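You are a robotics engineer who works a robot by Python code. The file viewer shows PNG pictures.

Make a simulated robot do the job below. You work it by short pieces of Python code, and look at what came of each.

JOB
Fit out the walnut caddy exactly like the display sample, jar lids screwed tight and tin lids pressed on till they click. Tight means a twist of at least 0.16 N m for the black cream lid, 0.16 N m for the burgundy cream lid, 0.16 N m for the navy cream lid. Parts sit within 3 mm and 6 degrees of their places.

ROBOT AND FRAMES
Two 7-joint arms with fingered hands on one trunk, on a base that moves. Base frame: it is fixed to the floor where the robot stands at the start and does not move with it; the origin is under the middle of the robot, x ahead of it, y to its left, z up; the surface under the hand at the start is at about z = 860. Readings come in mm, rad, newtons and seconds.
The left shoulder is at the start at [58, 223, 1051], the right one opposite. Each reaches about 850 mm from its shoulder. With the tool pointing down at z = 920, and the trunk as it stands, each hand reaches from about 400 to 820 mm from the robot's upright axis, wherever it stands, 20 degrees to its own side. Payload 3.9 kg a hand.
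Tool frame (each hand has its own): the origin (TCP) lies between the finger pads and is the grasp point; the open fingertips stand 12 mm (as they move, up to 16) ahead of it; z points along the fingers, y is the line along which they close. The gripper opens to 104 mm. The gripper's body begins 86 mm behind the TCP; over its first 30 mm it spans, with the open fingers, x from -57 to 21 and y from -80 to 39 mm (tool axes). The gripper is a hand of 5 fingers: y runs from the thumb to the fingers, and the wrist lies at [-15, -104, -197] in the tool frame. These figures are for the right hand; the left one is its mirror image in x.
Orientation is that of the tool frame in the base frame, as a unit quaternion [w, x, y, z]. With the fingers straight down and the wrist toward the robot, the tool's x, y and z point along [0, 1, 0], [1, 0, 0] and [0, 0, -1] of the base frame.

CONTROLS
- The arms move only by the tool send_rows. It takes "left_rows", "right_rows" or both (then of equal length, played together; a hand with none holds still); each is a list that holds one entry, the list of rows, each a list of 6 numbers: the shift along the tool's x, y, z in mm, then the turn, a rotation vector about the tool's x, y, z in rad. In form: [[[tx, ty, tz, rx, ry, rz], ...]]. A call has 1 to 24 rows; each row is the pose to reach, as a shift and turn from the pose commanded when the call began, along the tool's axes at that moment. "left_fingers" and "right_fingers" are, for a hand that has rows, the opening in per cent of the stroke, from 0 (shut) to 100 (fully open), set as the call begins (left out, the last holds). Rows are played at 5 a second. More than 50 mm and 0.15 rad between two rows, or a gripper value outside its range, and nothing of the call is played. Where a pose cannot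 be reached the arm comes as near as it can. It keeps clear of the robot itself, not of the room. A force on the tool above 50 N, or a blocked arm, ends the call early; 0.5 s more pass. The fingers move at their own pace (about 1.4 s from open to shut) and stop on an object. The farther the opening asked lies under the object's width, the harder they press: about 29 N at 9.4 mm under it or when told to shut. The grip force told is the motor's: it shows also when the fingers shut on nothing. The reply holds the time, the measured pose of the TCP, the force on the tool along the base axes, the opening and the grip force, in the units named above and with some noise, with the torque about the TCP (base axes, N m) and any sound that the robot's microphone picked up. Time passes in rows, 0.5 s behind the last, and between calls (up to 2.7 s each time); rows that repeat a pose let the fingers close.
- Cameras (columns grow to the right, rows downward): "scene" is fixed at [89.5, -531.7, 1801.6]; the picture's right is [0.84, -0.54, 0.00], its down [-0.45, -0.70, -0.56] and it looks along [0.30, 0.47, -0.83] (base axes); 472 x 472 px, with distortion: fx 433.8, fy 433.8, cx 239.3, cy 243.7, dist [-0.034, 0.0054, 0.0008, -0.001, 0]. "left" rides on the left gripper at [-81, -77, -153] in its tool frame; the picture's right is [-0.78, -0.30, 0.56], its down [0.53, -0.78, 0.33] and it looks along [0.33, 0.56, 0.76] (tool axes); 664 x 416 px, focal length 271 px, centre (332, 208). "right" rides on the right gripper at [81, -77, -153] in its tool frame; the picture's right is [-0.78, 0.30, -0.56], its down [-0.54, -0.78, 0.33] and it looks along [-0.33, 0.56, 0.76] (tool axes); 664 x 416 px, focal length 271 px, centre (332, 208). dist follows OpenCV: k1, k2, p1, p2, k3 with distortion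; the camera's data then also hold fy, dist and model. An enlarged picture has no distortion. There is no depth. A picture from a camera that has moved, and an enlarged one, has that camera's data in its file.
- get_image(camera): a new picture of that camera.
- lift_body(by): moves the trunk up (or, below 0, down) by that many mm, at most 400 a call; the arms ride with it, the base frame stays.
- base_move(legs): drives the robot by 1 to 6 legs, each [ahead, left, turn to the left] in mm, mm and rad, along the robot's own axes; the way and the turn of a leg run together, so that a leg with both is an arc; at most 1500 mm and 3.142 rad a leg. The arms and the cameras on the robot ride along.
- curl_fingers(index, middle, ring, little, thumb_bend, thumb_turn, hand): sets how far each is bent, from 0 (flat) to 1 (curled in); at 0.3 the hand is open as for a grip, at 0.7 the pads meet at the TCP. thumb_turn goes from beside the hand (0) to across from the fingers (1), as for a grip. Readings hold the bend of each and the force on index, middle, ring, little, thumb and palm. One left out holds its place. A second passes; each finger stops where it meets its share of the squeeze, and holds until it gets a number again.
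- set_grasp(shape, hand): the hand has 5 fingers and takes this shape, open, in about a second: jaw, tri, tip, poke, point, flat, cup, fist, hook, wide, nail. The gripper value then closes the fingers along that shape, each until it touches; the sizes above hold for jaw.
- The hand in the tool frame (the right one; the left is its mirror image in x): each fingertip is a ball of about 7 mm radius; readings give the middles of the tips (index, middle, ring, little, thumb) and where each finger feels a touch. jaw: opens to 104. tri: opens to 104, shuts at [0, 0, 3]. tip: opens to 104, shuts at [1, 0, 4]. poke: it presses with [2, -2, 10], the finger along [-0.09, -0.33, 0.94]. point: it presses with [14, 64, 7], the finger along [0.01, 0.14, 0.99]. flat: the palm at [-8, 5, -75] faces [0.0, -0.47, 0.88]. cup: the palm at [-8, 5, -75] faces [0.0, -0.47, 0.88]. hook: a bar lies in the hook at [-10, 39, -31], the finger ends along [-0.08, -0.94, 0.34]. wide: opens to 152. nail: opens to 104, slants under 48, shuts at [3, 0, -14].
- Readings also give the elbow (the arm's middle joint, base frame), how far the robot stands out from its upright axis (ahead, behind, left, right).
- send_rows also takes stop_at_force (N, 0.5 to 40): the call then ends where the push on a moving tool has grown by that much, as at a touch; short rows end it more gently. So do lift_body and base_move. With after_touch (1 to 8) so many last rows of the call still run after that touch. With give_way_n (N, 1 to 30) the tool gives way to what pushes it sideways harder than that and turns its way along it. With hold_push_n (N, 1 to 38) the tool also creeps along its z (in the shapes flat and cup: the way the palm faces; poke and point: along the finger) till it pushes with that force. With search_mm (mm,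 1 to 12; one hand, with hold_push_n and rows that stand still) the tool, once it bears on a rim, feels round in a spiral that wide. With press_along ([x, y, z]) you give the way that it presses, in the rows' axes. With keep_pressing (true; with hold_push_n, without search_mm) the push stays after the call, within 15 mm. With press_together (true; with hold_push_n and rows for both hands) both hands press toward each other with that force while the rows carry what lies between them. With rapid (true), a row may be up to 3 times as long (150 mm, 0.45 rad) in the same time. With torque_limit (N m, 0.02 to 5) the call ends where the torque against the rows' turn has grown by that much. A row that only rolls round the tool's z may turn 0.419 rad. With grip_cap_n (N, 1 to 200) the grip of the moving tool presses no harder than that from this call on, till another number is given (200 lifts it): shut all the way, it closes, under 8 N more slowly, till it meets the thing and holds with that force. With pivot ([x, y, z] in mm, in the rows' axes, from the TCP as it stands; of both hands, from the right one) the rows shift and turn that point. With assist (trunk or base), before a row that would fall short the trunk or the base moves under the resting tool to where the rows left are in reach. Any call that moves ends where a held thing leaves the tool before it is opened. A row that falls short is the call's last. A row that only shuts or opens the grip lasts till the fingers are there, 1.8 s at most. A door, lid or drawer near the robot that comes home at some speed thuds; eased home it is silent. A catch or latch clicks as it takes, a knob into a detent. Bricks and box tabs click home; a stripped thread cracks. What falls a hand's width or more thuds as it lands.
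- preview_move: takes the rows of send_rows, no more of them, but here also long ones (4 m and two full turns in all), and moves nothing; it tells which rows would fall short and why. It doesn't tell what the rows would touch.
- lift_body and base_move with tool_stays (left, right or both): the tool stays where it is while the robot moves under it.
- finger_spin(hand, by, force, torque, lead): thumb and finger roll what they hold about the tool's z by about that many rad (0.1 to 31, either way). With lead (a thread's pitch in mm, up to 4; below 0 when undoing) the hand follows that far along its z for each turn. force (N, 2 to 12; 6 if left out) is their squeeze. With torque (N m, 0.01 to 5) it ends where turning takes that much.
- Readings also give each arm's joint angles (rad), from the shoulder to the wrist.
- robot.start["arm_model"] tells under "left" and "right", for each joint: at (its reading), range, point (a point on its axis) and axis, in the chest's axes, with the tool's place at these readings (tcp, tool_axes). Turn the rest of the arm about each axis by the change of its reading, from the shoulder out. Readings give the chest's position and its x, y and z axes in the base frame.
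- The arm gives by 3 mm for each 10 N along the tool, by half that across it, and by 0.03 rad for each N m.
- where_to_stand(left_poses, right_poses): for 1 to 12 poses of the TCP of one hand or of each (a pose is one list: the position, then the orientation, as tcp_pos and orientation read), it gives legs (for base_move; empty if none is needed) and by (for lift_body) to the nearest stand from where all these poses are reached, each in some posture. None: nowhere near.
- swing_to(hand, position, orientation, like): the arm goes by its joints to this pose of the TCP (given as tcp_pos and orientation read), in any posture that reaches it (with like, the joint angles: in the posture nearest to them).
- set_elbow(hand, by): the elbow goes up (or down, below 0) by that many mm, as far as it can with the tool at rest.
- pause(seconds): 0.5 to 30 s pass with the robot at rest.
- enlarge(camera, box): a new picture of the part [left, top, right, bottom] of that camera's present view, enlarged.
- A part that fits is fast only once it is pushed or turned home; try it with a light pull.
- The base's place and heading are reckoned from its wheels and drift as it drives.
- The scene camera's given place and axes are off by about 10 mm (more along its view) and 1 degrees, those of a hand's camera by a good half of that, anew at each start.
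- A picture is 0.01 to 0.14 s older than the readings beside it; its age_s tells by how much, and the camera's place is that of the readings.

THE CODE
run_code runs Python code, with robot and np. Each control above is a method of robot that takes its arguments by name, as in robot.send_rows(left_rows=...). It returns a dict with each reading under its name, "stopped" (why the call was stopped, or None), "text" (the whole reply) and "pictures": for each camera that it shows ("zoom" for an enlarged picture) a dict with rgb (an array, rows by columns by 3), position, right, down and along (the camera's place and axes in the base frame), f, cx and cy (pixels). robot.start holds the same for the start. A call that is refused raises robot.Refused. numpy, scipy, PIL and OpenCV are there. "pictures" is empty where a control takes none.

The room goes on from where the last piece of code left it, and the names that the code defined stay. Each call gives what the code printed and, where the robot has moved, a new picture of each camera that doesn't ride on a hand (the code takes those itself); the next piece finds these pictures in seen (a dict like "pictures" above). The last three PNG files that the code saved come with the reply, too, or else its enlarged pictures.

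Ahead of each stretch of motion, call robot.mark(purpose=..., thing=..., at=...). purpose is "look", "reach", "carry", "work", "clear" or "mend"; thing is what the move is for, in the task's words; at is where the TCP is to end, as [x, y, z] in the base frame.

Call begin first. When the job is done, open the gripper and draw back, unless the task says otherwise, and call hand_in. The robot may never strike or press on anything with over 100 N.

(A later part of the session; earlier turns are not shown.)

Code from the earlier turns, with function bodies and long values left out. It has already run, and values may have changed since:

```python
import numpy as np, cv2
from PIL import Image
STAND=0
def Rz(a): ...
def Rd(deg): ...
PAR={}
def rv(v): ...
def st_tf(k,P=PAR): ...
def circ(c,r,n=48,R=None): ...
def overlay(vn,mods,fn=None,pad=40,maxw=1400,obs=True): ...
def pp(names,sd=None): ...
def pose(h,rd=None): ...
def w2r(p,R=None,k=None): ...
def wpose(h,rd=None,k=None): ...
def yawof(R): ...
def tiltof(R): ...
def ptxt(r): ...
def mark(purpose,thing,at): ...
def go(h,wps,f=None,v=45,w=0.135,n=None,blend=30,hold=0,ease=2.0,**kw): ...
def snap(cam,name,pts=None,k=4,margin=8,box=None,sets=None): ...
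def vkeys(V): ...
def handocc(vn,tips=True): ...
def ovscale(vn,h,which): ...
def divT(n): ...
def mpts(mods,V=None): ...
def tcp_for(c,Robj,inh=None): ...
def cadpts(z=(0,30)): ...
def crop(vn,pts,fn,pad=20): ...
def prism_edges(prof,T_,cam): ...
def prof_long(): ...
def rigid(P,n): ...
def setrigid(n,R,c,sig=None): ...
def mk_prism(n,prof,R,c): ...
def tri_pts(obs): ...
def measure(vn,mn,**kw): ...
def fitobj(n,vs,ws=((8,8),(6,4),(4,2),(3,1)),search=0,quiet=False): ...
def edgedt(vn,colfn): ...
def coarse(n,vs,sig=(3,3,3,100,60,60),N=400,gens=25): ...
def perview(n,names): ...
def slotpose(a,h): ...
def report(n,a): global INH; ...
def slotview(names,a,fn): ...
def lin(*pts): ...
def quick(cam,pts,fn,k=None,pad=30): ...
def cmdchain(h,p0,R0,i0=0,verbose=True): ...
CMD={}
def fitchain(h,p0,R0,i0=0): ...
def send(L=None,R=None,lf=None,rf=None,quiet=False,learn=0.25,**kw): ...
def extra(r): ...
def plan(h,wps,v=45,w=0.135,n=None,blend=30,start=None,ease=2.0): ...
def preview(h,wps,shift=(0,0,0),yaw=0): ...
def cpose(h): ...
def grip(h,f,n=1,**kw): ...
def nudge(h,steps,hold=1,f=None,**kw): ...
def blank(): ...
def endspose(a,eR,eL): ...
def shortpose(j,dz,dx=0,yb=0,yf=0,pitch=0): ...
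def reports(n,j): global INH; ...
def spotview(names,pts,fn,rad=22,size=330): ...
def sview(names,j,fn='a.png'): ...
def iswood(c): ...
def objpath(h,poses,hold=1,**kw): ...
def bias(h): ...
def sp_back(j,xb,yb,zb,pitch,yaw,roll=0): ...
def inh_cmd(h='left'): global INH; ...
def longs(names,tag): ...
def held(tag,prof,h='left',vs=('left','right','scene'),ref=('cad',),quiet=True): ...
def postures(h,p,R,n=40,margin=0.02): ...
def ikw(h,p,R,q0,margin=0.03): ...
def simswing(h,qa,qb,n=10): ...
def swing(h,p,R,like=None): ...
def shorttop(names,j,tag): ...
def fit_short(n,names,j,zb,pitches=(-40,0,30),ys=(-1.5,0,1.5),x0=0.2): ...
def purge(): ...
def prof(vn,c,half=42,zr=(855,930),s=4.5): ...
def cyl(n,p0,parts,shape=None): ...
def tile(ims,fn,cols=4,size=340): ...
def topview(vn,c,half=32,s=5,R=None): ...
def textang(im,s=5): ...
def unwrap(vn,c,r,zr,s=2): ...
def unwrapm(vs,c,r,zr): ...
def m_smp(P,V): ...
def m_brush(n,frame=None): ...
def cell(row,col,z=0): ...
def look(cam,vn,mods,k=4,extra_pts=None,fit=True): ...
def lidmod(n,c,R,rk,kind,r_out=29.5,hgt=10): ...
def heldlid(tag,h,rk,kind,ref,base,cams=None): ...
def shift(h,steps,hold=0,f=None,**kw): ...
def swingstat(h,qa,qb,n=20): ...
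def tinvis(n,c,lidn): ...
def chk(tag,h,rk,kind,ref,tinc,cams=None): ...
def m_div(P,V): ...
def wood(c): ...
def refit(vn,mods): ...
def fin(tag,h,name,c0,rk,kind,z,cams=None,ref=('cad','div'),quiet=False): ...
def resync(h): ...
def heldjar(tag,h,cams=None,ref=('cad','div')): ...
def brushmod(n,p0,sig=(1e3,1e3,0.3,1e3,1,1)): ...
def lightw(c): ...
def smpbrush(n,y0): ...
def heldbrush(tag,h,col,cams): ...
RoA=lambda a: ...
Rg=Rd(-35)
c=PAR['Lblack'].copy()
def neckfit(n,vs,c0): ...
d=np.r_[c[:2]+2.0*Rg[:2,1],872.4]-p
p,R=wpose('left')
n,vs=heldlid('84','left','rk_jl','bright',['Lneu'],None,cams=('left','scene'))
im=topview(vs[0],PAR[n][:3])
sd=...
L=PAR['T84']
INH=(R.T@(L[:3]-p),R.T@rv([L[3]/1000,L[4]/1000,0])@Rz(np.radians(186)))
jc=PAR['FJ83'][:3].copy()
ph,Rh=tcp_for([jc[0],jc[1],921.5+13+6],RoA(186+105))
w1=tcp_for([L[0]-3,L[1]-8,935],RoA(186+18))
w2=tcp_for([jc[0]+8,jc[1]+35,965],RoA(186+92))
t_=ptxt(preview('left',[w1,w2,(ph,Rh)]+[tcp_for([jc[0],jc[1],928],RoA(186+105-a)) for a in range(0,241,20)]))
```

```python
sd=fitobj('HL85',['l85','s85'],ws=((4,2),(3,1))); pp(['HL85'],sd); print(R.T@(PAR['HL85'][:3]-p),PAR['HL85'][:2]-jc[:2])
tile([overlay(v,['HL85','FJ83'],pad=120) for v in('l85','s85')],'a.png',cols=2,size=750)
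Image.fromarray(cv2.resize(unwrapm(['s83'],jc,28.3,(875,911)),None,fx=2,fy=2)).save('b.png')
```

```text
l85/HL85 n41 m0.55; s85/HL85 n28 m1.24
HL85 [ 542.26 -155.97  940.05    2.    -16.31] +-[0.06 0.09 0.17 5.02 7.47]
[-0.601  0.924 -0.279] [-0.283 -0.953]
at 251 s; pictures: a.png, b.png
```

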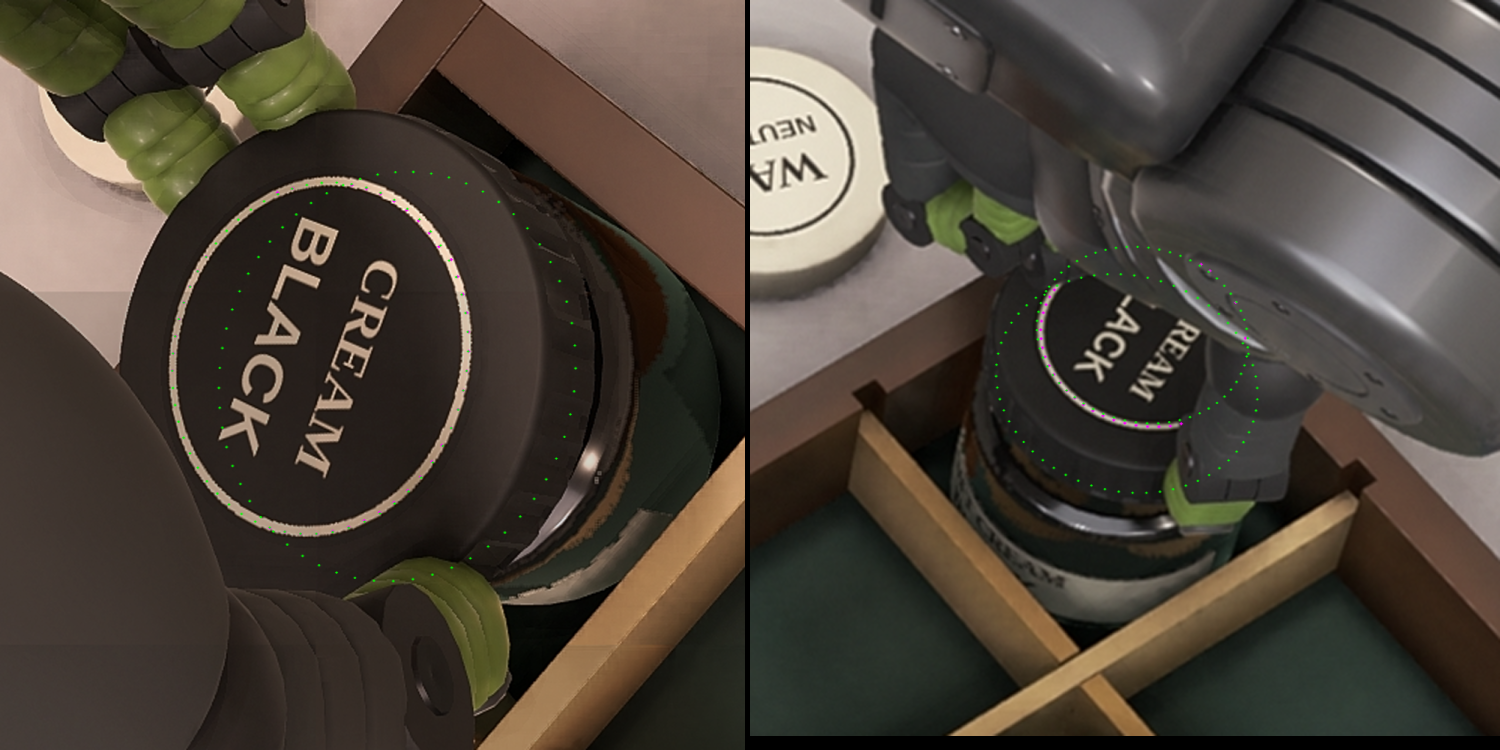

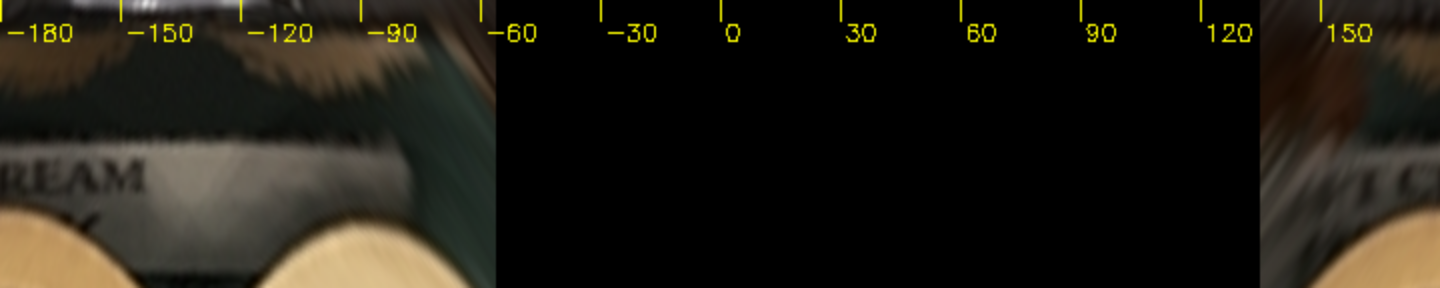

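```python
mark('work','black cream lid',cpose('left')[0]+[0,0,-15])
r=shift('left',lin(([0.5,0.7,-3,2,3,0],1),([0.5,0.7,-18,2,3,0],5)),hold=0,stop_at_force=3)
def lidnow(tag,h,cams,c0,z=None):
    p,R=wpose(h); c=p+R@INH[0] if z is None else np.r_[c0[:2],z]; vs=[]
    for cam in cams:
        vn=cam[0]+tag
        if cam=='scene': snap(cam,vn,np.r_[circ(c,40,12)[0],circ(c-[0,0,45],40,12)[0]],k=6)
        else: snap(cam,vn,np.r_[mpts(['cad']),circ(c,40,12)[0]],k=4); handocc(vn); refit(vn,['cad','div'])
        vs.append(vn)
    n='HL'+tag; lidmod(n,c,None,'rk_jl','bright'); sd=fitobj(n,vs,search=15)
    ims=[topview(v,PAR[n][:3]) for v in vs]
    print(n,PAR[n].round(2),'in tool',(R.T@(PAR[n][:3]-p)).round(2),'offset',(PAR[n][:2]-c0[:2]).round(2),'text',[textang(i) for i in ims])
    tile([overlay(v,[n],pad=170) for v in vs],'a.png',cols=2,size=750)
    return n,vs
n,vs=lidnow('86','left',('left','scene'),jc)
```

```text
STOPPED: stopped in row 5 (left hand): the force on the tool changed by as much as was asked; the commanded pose now lies on the row's line, as far along as the tool got
  | left_touch: [[-7.8, 28.1, 3.2], [7.7, 27.8, 2.7], -, -, [-1.0, -28.1, 2.7]]
  | stopped in row 5 (left hand): the force on the tool changed by as much as was asked; the commanded pose now lies on the row's line, as far along as the tool got
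left t=252.0 p=[ 543.68 -157.04  932.3 ] yaw=69.79 tilt=[-35.8   4.4] F=[-0.4, 1.3, 0.6] M=[0.03, -0.01, 0.02] w=48.6 gf=15.9 ff=[8.5, 7.4, 0.0, 0.0, 15.5, 0.0] q=[2.14, 0.02, -1.9, 1.34, 1.65, -1.83, 2.41]
   rows 6 meas-cmd [-0.05 -1.66  9.61] [-1.8 -1.2 -1.7]
l86 [ 0.5 -0.7 -1.1  0.1 -0.7  0.7] ['cad n67 m0.59', 'div n35 m0.65']
l86/HL86 n41 m0.40; s86/HL86 n30 m0.45
HL86 [ 543.33 -156.04  933.17   -8.31    6.05] in tool [ 0.66  0.79 -0.9 ] offset [ 0.79 -1.02] text [np.float64(111.0), np.float64(6.0)]
at 252 s; pictures: scene, a.png
```

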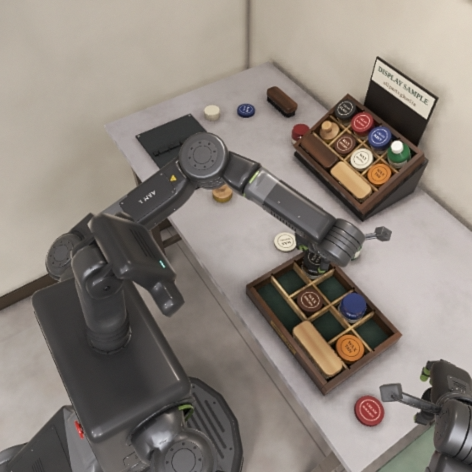

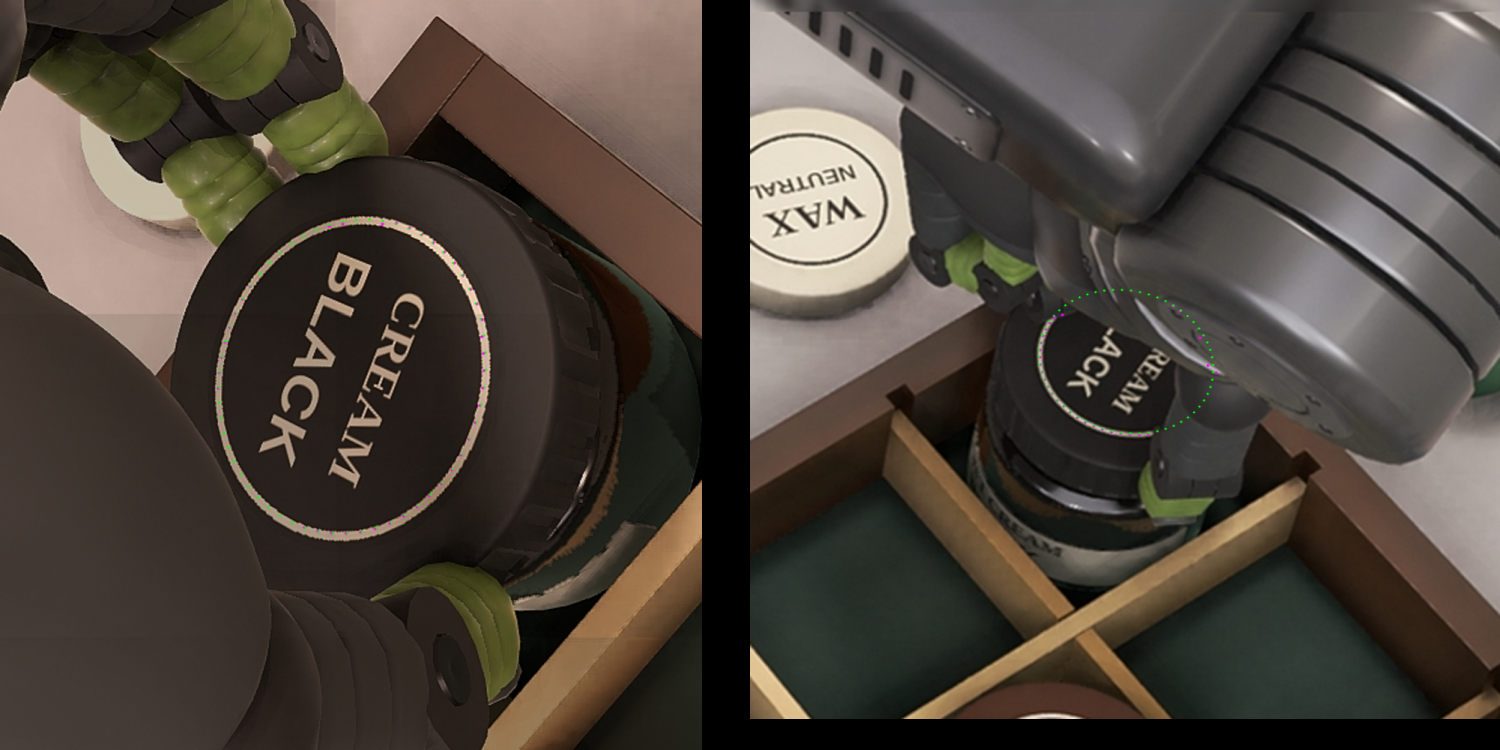

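```python
r=shift('left',lin(([-0.9,1.5,0],3)),hold=2,hold_push_n=4)
n,vs=lidnow('87','left',('left','scene'),jc)
```

```text
| left_mean force: [0.02, 0.23, 1.21]
  | left_touch: [[-8.0, 29.2, 3.0], [8.1, 28.6, 2.9], -, -, [-1.3, -29.1, 3.3]]
left t=253.2 p=[ 542.38 -154.94  930.1 ] yaw=69.79 tilt=[-35.8   4.4] F=[1.3, 0.2, 0.3] M=[0.01, 0.01, 0.0] w=48.5 gf=16.0 ff=[8.8, 7.6, 0.0, 0.0, 15.5, 0.0] q=[2.14, 0.02, -1.9, 1.35, 1.64, -1.83, 2.42]
   rows 5 meas-cmd [-0.46  0.8  -2.02] [-1.8 -1.2 -1.7]
l87 [ 0.7 -0.1  0.6  0.9  0.1 -2. ] ['cad n65 m0.51', 'div n42 m0.56']
l87/HL87 n44 m0.30; s87/HL87 n28 m0.49
HL87 [ 542.62 -153.77  929.9    -8.2    10.73] in tool [0.18 1.19 0.16] offset [0.08 1.25] text [np.float64(111.5), np.float64(6.0)]
at 253 s; pictures: scene, a.png
```

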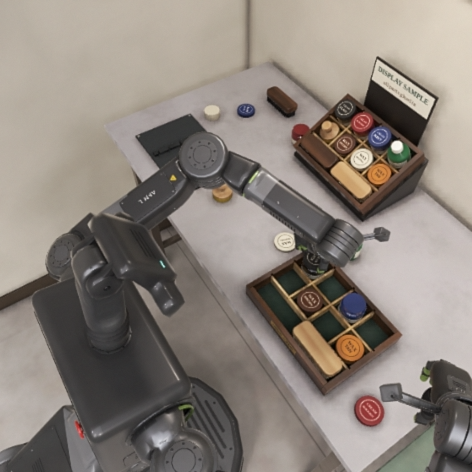

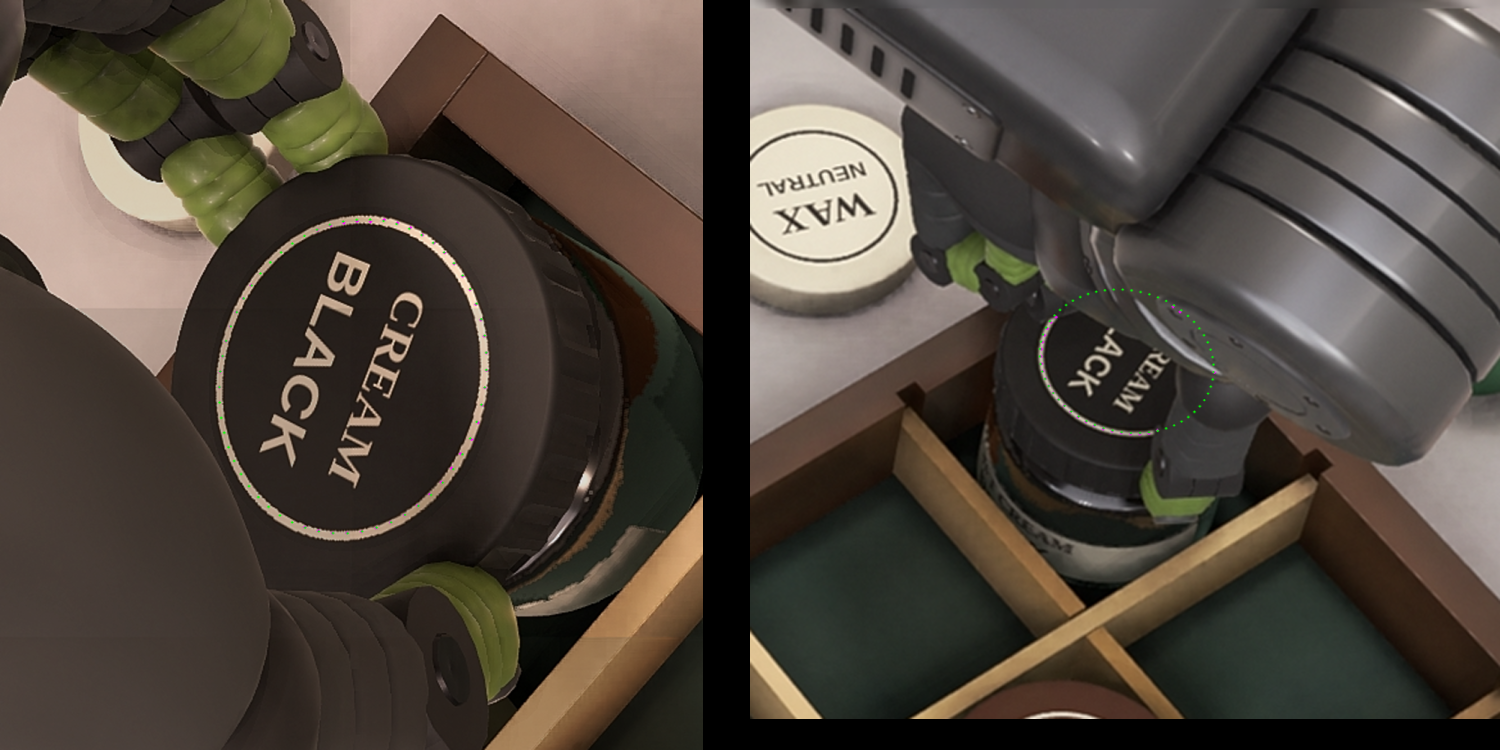

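```python
r=shift('left',lin(([0,-0.7,0],2)),hold=2,hold_push_n=6)
n,vs=lidnow('88','left',('left','scene'),jc)
```

```text
| left_mean force: [1.03, 0.16, 4.91]
  | left_touch: [[-8.0, 28.0, 2.7], [7.2, 27.8, 4.8], -, -, [-0.8, -28.6, 2.7]]
left t=254.2 p=[ 540.68 -155.74  926.1 ] yaw=69.56 tilt=[-34.5   0.1] F=[0.4, 0.6, 7.3] M=[0.09, -0.05, -0.05] w=48.5 gf=15.7 ff=[8.7, 7.7, 0.0, 0.0, 15.9, 0.0] q=[2.13, 0.02, -1.9, 1.35, 1.63, -1.83, 2.42]
   rows 4 meas-cmd [-1.7  -0.07 -3.64] [-0.6 -5.6 -5.5]
l88 [ 0.  -0.9 -0.1 -0.2  1.2  1.1] ['cad n54 m0.25', 'div n18 m0.45']
l88/HL88 n35 m0.29; s88/HL88 n24 m0.24
HL88 [ 542.74 -154.88  927.92  -19.11   -7.33] in tool [-1.65  1.47 -1.85] offset [0.19 0.14] text [np.float64(111.0), np.float64(7.0)]
at 254 s; pictures: scene, a.png
```

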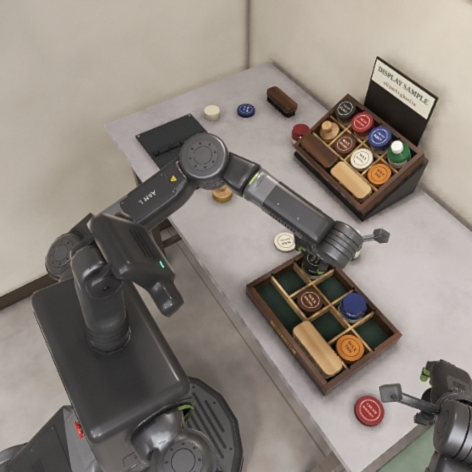

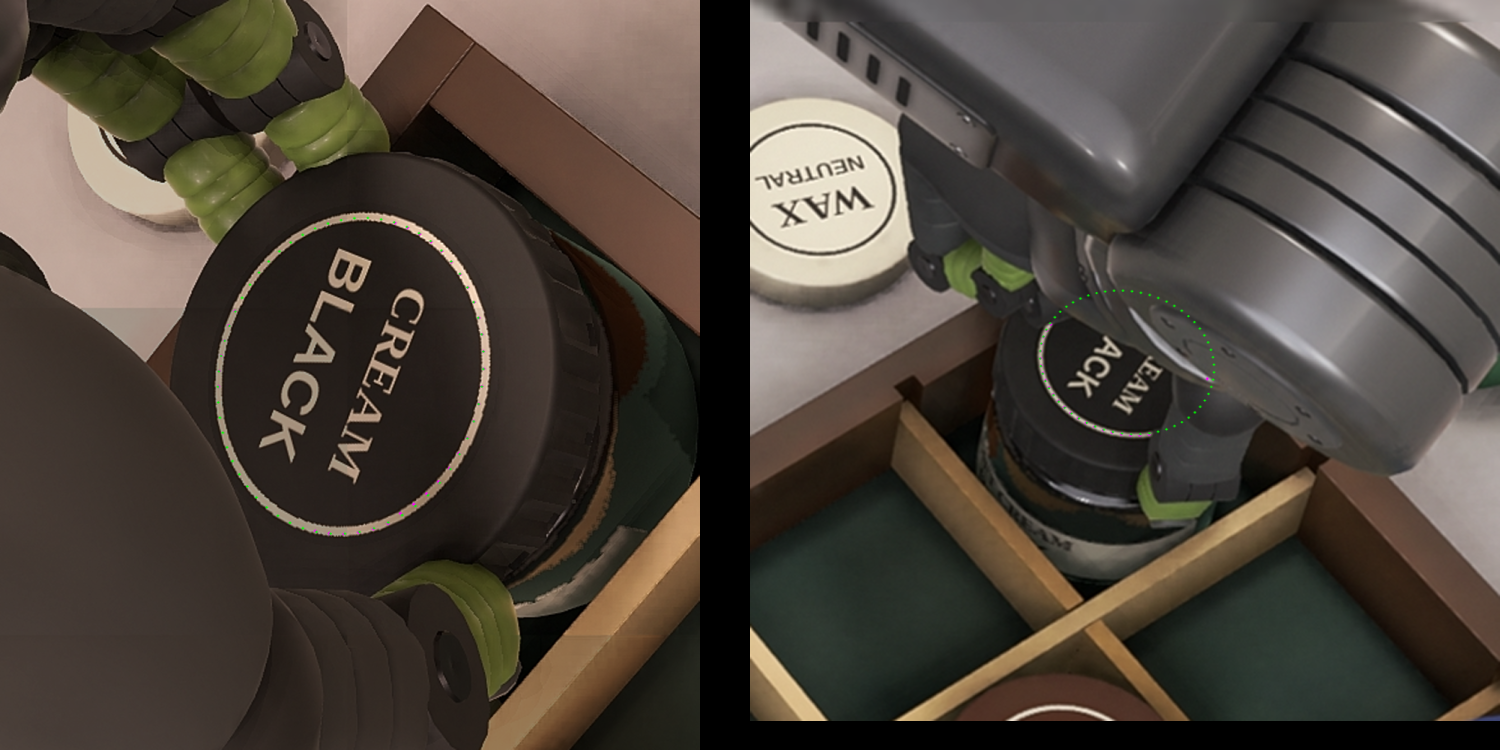

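```python
def screw(h,angs,ct,push,tl,dxy=(0,0),**kw):
    """angs: clockwise angles (rad) per row about the vertical through the tool point ct"""
    p,R=CMD[h]; c=p+R@np.array(ct,float); n=len(angs); d=st_tf(STAND)[0].T@np.r_[dxy,0]
    s=[(c+Rz(-a)@(p-c)+d*(i+1)/n,Rz(-a)@R) for i,a in enumerate(angs)]
    if push: kw['hold_push_n']=push
    if tl: kw['torque_limit']=tl
    r=send(L=s,learn=0,**kw) if h=='left' else send(R=s,learn=0,**kw)
    pm,Rm=pose(h)
    if r['stopped']: CMD[h]=(CMD[h][0],Rm)
    return r
angs=np.cumsum([0.06,0.11]+[0.147]*21+[0.08]); print(np.degrees(angs[-1]))
r=screw('left',angs,[-0.5,1.1,0],7,0.14)
INH=(np.array([-0.5,1.1,-1.5]),INH[1])
n,vs=lidnow('89','left',('left','scene'),jc)
Image.fromarray(cv2.resize(unwrapm(['s89'],PAR[n][:2],28.3,(875,911)),None,fx=2,fy=2)).save('b.png')
```

```text
191.1960162351556
  | left_touch: [[-7.8, 28.0, 4.2], [6.8, 28.3, 4.1], -, -, [-1.0, -28.7, 1.7]]
left t=259.5 p=[ 542.18 -155.64  923.3 ] yaw=-121.47 tilt=[ 25.3 -13.4] F=[-0.1, -0.7, 6.8] M=[-0.16, 0.06, 0.03] w=48.5 gf=15.7 ff=[8.6, 8.1, 0.0, 0.1, 15.9, 0.0] q=[1.75, 0.3, -1.38, 1.1, 2.09, -1.58, -1.26]
   rows 24 meas-cmd [-0.19 -1.42 -1.33] [-6.9 -1.3 -3. ]
l89 [ 0.8 -0.9 -0.2  1.3  0.3 -0.6] ['cad n68 m1.17', 'div n37 m1.80']
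l89/HL89 n43 m0.34; s89/HL89 n35 m0.12
HL89 [ 542.65 -155.07  925.84   12.2    -6.26] in tool [ 0.1  -0.81 -2.52] offset [ 0.11 -0.05] text [np.float64(100.5), np.float64(134.0)]
at 259 s; pictures: scene, a.png, b.png
```

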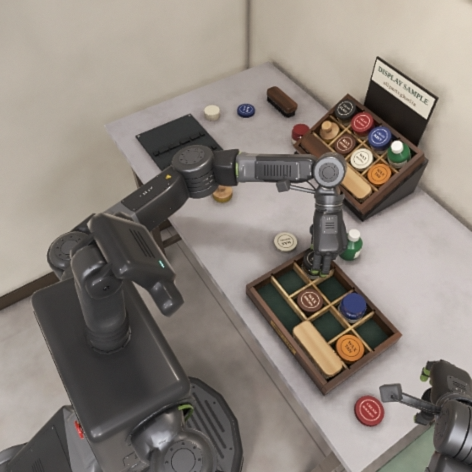

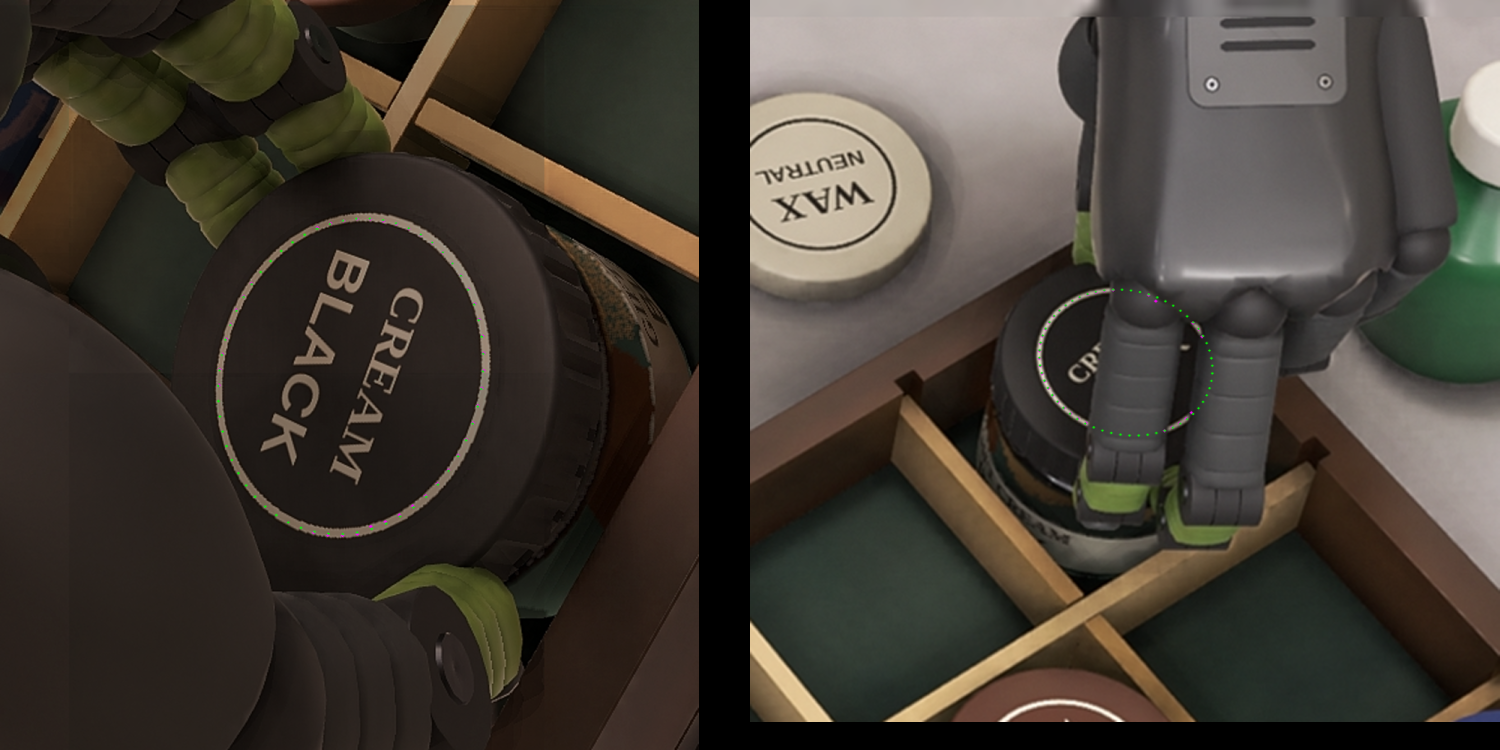

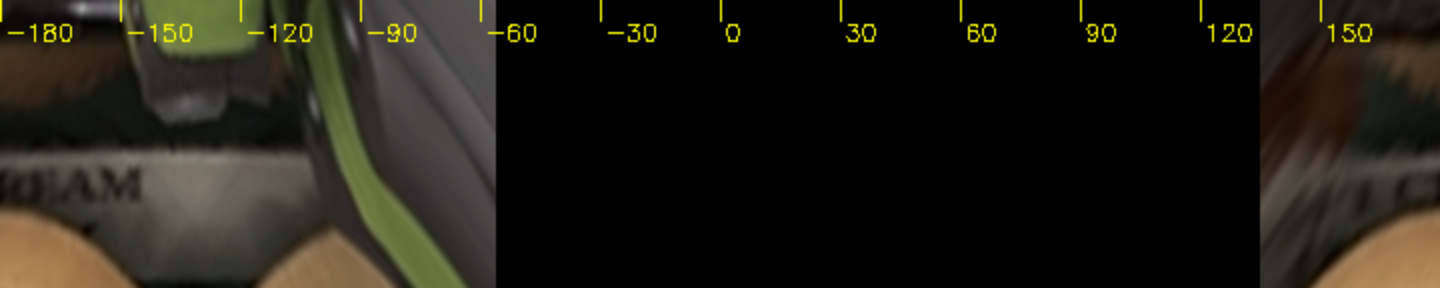

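```python
def rewind(h,c,psi1,f=68,step=0.25,pre=2):
    """open, level the hand over c and roll it back to yaw psi1"""
    psi0=yawof(cpose(h)[1]); d=np.radians(psi1-psi0); n=int(np.ceil(abs(d)/step))+2
    t=np.linspace(0,1,n+1)[1:]; a=1.5/n; v=1/(1-a); s_=np.where(t<a,v*t*t/(2*a),np.where(t>1-a,1-v*(1-t)**2/(2*a),v*(t-a/2)))
    seq=[w2r(np.array(c,float),Rd(psi0))]*pre+[w2r(np.array(c,float),Rd(psi0+np.degrees(d)*k)) for k in s_]
    return send(L=seq,lf=f,learn=0) if h=='left' else send(R=seq,rf=f,learn=0)
lc=np.array([542.6,-155.0,924.8])
print(ptxt(preview('left',[(lc,Rd(a)) for a in list(range(-120,86,20))+[85]+list(range(80,-161,-20))][:24])))
r=rewind('left',lc,85)
p,R=wpose('left'); print(R.T@(np.r_[lc[:2],925.8]-p))
n,vs=lidnow('90','left',('left','scene'),jc,z=925.8)
```

```text
left hand would fall short: row 10, 11, 12, 13, 14, 15 (row 10: joint 5, 6 at its end (1 is at the shoulder); short by 1.0 mm and 2.042 rad; another posture of the arm reaches the last pose; with assist the robot looks for a place from which the rows are in reach)
left t=263.9 p=[ 545.38 -153.94  922.6 ] yaw=84.58 tilt=[-1.8  4.1] F=[-0.4, -0.9, 0.7] M=[-0.04, -0.02, 0.0] w=70.3 gf=0.1 ff=[0.1, 0.0, 0.0, 0.1, 0.0, 0.0] q=[2.05, -0.04, -1.84, 1.18, 1.65, -2.0, 2.58]
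   rows 19 meas-cmd [ 2.78  1.06 -2.2 ] [-1.8  4.1 -7.4]
[ 2.678 -1.321 -3.187]
l90 [ 0.7 -0.7  1.   0.4 -0.6  1.2] ['cad n47 m0.30', 'div n16 m0.42']
l90/HL90 n47 m0.43; s90/HL90 n36 m0.47
HL90 [ 543.54 -153.62  925.29    6.56    4.16] in tool [ 1.87  0.14 -2.69] offset [1.  1.4] text [np.float64(102.5), np.float64(102.5)]
at 264 s; pictures: scene, a.png
```

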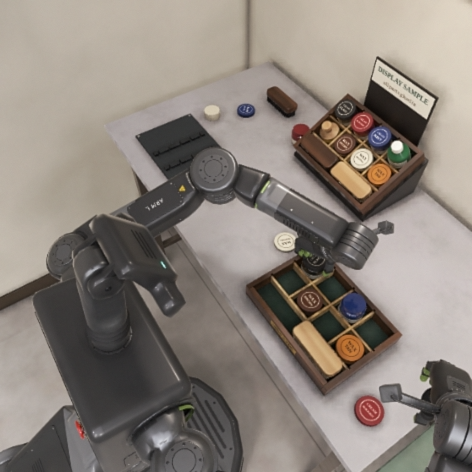

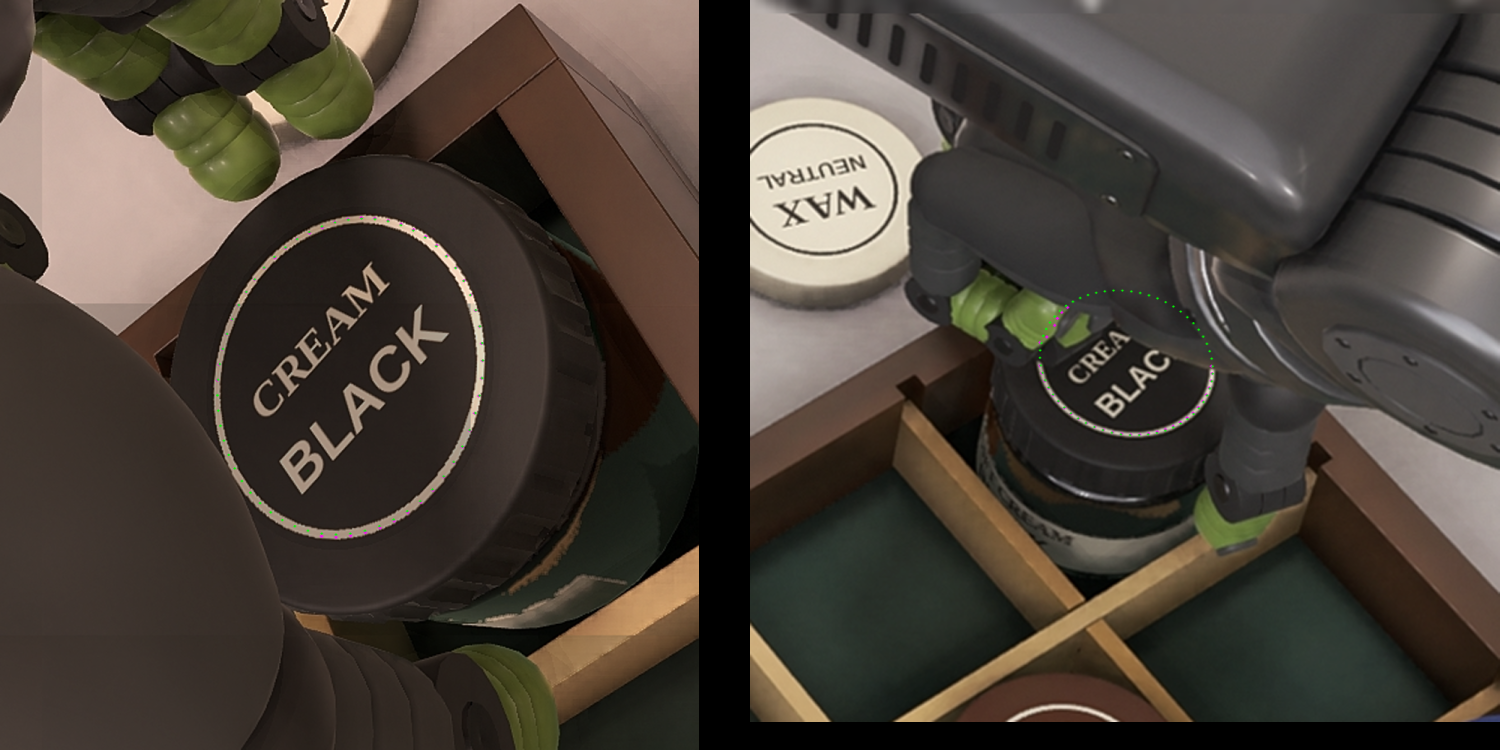

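```python
resync('left')
lc=np.array([543.2,-154.0,924.0])
t_=ptxt(preview('left',[(lc,Rd(a)) for a in np.linspace(80,-150,24)])); print(t_)
if t_.startswith('every'):
    p,R=wpose('left'); d=lc+[0,-0.3,0]-p
    r=shift('left',lin((np.r_[d,1.8,-4,0],1)),hold=3,f=0,grip_cap_n=20)
    n,vs=lidnow('91','left',('left','scene'),jc,z=925.6)
```

```text
left hand would fall short: row 19, 20, 21, 22, 23, 24 (row 19: joint 3, 6, 7 at its end (1 is at the shoulder); short by 1.0 mm and 2.129 rad; another posture of the arm reaches the last pose; with assist the robot looks for a place from which the rows are in reach)
at 264 s; pictures: scene
```

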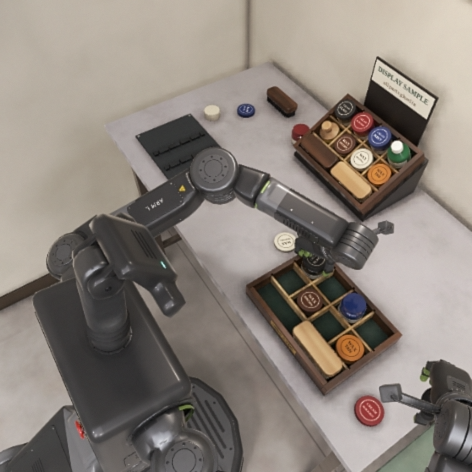

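```python
p,R=wpose('left'); d=lc+[0,-0.3,0]-p
r=shift('left',lin((np.r_[d,1.8,-4,0],1)),hold=3,f=0,grip_cap_n=20)
n,vs=lidnow('91','left',('left','scene'),jc,z=925.6)
```

```text
| left_touch: [[-6.9, 28.3, 2.9], [7.3, 27.4, 3.4], -, -, [-1.6, -28.9, 2.5]]
left t=265.1 p=[ 543.28 -154.04  924.  ] yaw=84.58 tilt=[ 1.6 -8.1] F=[0.3, -1.0, 0.4] M=[0.01, 0.01, 0.02] w=51.3 gf=20.0 ff=[7.2, 6.3, 0.0, 0.0, 12.9, 0.0] q=[2.06, -0.04, -1.84, 1.2, 1.64, -2.0, 2.59]
   rows 4 meas-cmd [0.08 0.26 0.  ] [ 1.6 -8.2 -0. ]
l91 [-1.  -0.2  0.1 -0.1  0.9  0.3] ['cad n33 m0.62', 'div n10 m0.66']
l91/HL91 n37 m0.54; s91/HL91 n37 m0.58
HL91 [ 544.01 -153.    926.56   35.77  -48.15] in tool [-0.65  1.11 -2.56] offset [1.47 2.02] text [np.float64(103.0), np.float64(103.0)]
at 265 s; pictures: scene, a.png
```

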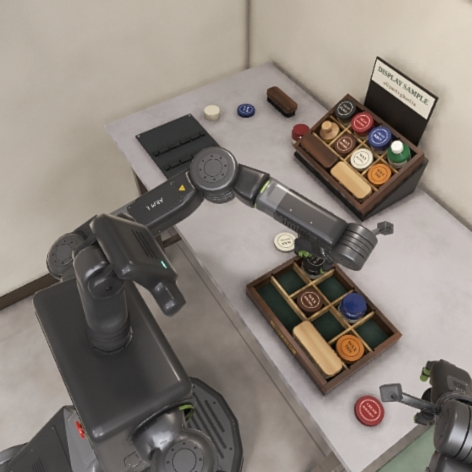

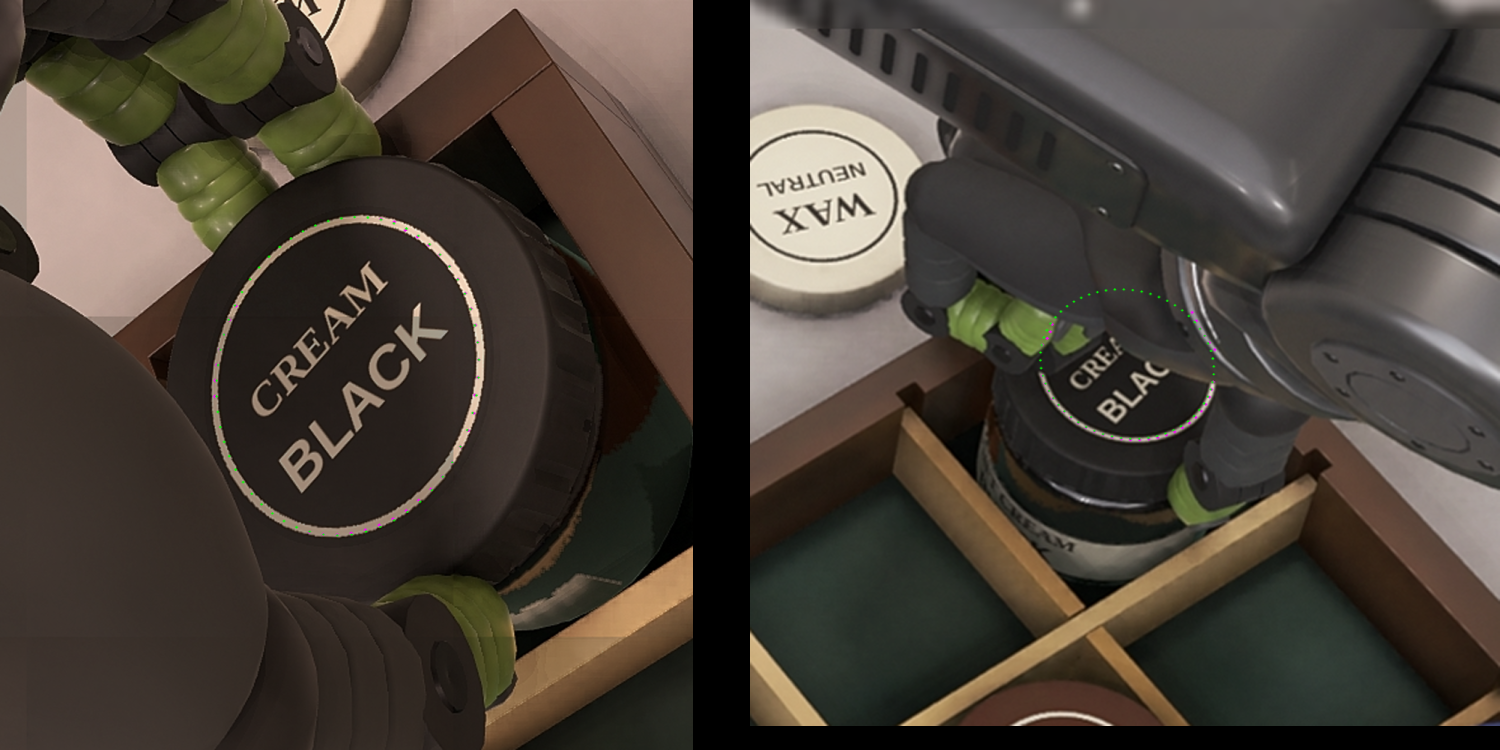

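```python
angs=np.cumsum([0.0,0.04,0.08]+[0.12]*21); print(np.degrees(angs[-1]))
r=screw('left',angs,[-0.3,0.7,0],12,0.12,dxy=(-1.0,-1.2))
n,vs=lidnow('92','left',('left','scene'),jc,z=924.5)
Image.fromarray(cv2.resize(unwrapm(['s92'],PAR[n][:2],28.3,(875,911)),None,fx=2,fy=2)).save('b.png')
```

```text
151.2608579145374
  | left_touch: [[-9.0, 28.4, 3.7], [6.6, 27.5, 4.2], -, -, [-0.5, -29.0, 1.6]]
left t=270.4 p=[ 543.58 -153.54  920.9 ] yaw=-66.02 tilt=[ -9.7 -12.3] F=[2.7, 0.0, 10.4] M=[-0.02, 0.02, 0.09] w=48.0 gf=20.3 ff=[11.0, 9.6, 0.0, 0.1, 18.7, 0.0] q=[1.87, 0.57, -1.57, 1.65, 1.74, -0.98, -0.09]
   rows 24 meas-cmd [ 1.01  0.53 -3.1 ] [ -9.8 -12.1  11.5]
l92 [ 0.3 -0.6  0.8  1.7  1.2 -1.2] ['cad n49 m1.02', 'div n53 m1.83']
l92/HL92 n39 m0.41; s92/HL92 n60 m0.33
HL92 [ 541.93 -154.46  924.5    12.8     2.65] in tool [-1.85  0.22 -3.62] offset [-0.61  0.56] text [np.float64(133.5), np.float64(134.5)]
at 270 s; pictures: scene, a.png, b.png
```

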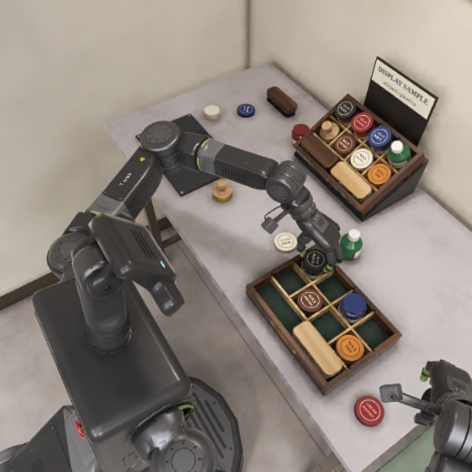

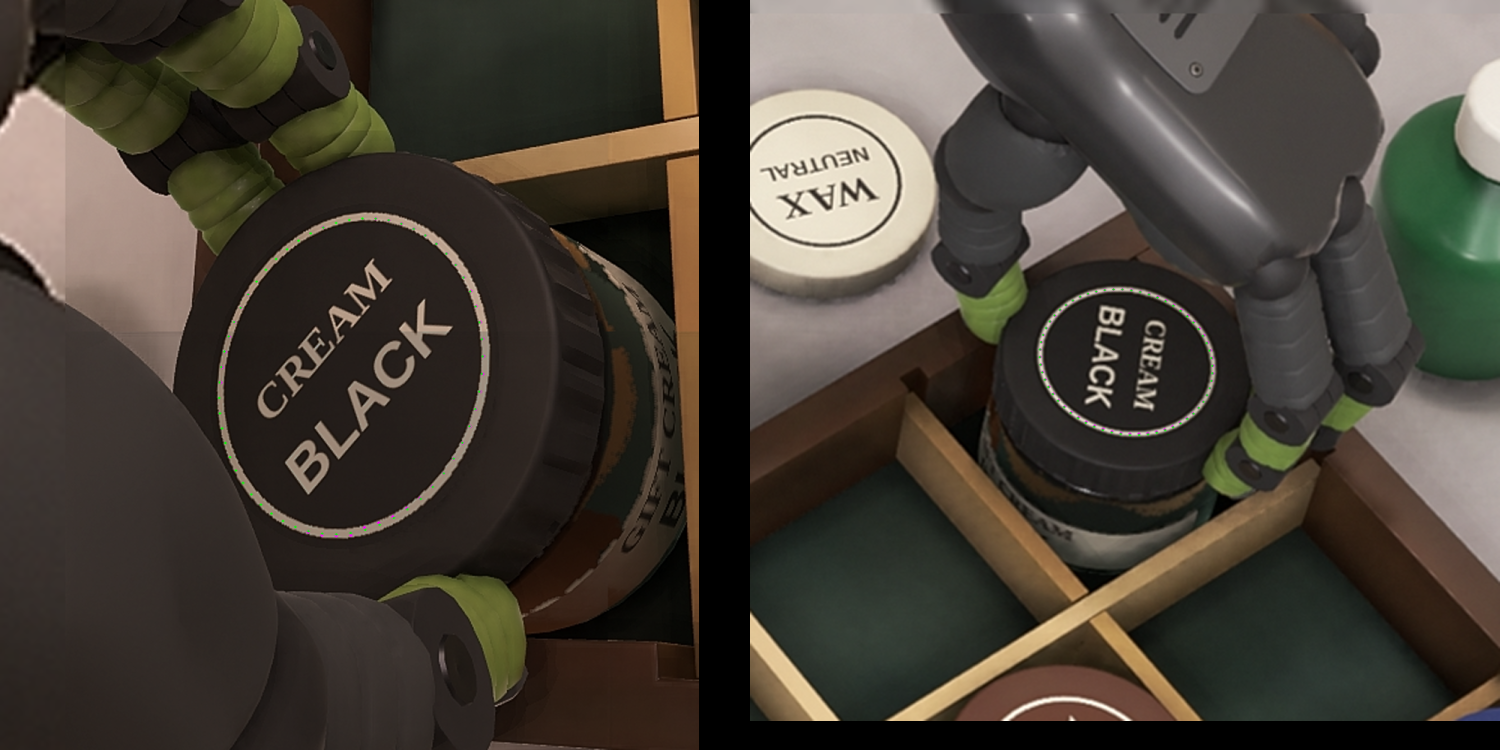

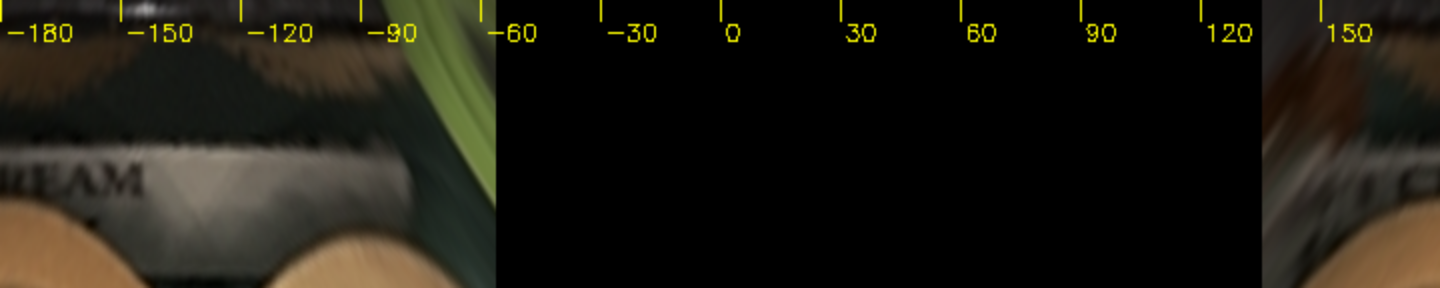

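```python
angs=np.cumsum([0.0,0.0,0.01,0.02]+[0.03]*20); print(np.degrees(angs[-1]))
r=screw('left',angs,[-0.8,0.5,0],24,0.17)
print([l for l in r['text'].split('\n') if 'torque' in l or 'heard' in l])
n,vs=lidnow('93','left',('left','scene'),jc,z=924.0)
Image.fromarray(cv2.resize(unwrapm(['s93'],PAR[n][:2],28.3,(875,911)),None,fx=2,fy=2)).save('b.png')
```

```text
36.09634109324188
STOPPED: stopped in row 17 (left hand): the torque grew by the amount asked; the commanded pose is now the measured one
  | left_touch: [[-9.1, 28.2, 4.0], [7.0, 26.8, 3.3], -, -, [-3.6, -28.9, 3.0]]
  | stopped in row 17 (left hand): the torque grew by the amount asked; the commanded pose is now the measured one
left t=275.7 p=[ 543.18 -156.34  917.4 ] yaw=-86.14 tilt=[-15.7  -8.5] F=[-1.0, -0.3, 3.9] M=[0.02, -0.04, 0.05] w=47.4 gf=19.9 ff=[10.3, 9.3, 0.0, 0.1, 18.9, 0.0] q=[1.77, 0.51, -1.44, 1.47, 1.94, -1.15, -0.59]
   rows 24 meas-cmd [-0.35 -2.34 -0.38] [-16.9  -6.1 290.5]
['left_ft_torque: [0.02, -0.04, 0.05]', 'right_ft_torque: [-0.02, 0.01, 0.02]', 'stopped in row 17 (left hand): the torque grew by the amount asked; the commanded pose is now the measured one']
l93 [ 0.8 -1.1 -0.2  4.   1.9  1.4] ['cad n145 m0.52', 'div n124 m0.42']
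l93/HL93 n38 m0.25; s93/HL93 n53 m0.19
HL93 [ 540.88 -155.85  924.07    5.46   10.7 ] in tool [-2.21 -0.54 -6.7 ] offset [-1.67 -0.83] text [np.float64(117.0), np.float64(117.0)]
at 276 s; pictures: scene, a.png, b.png
```

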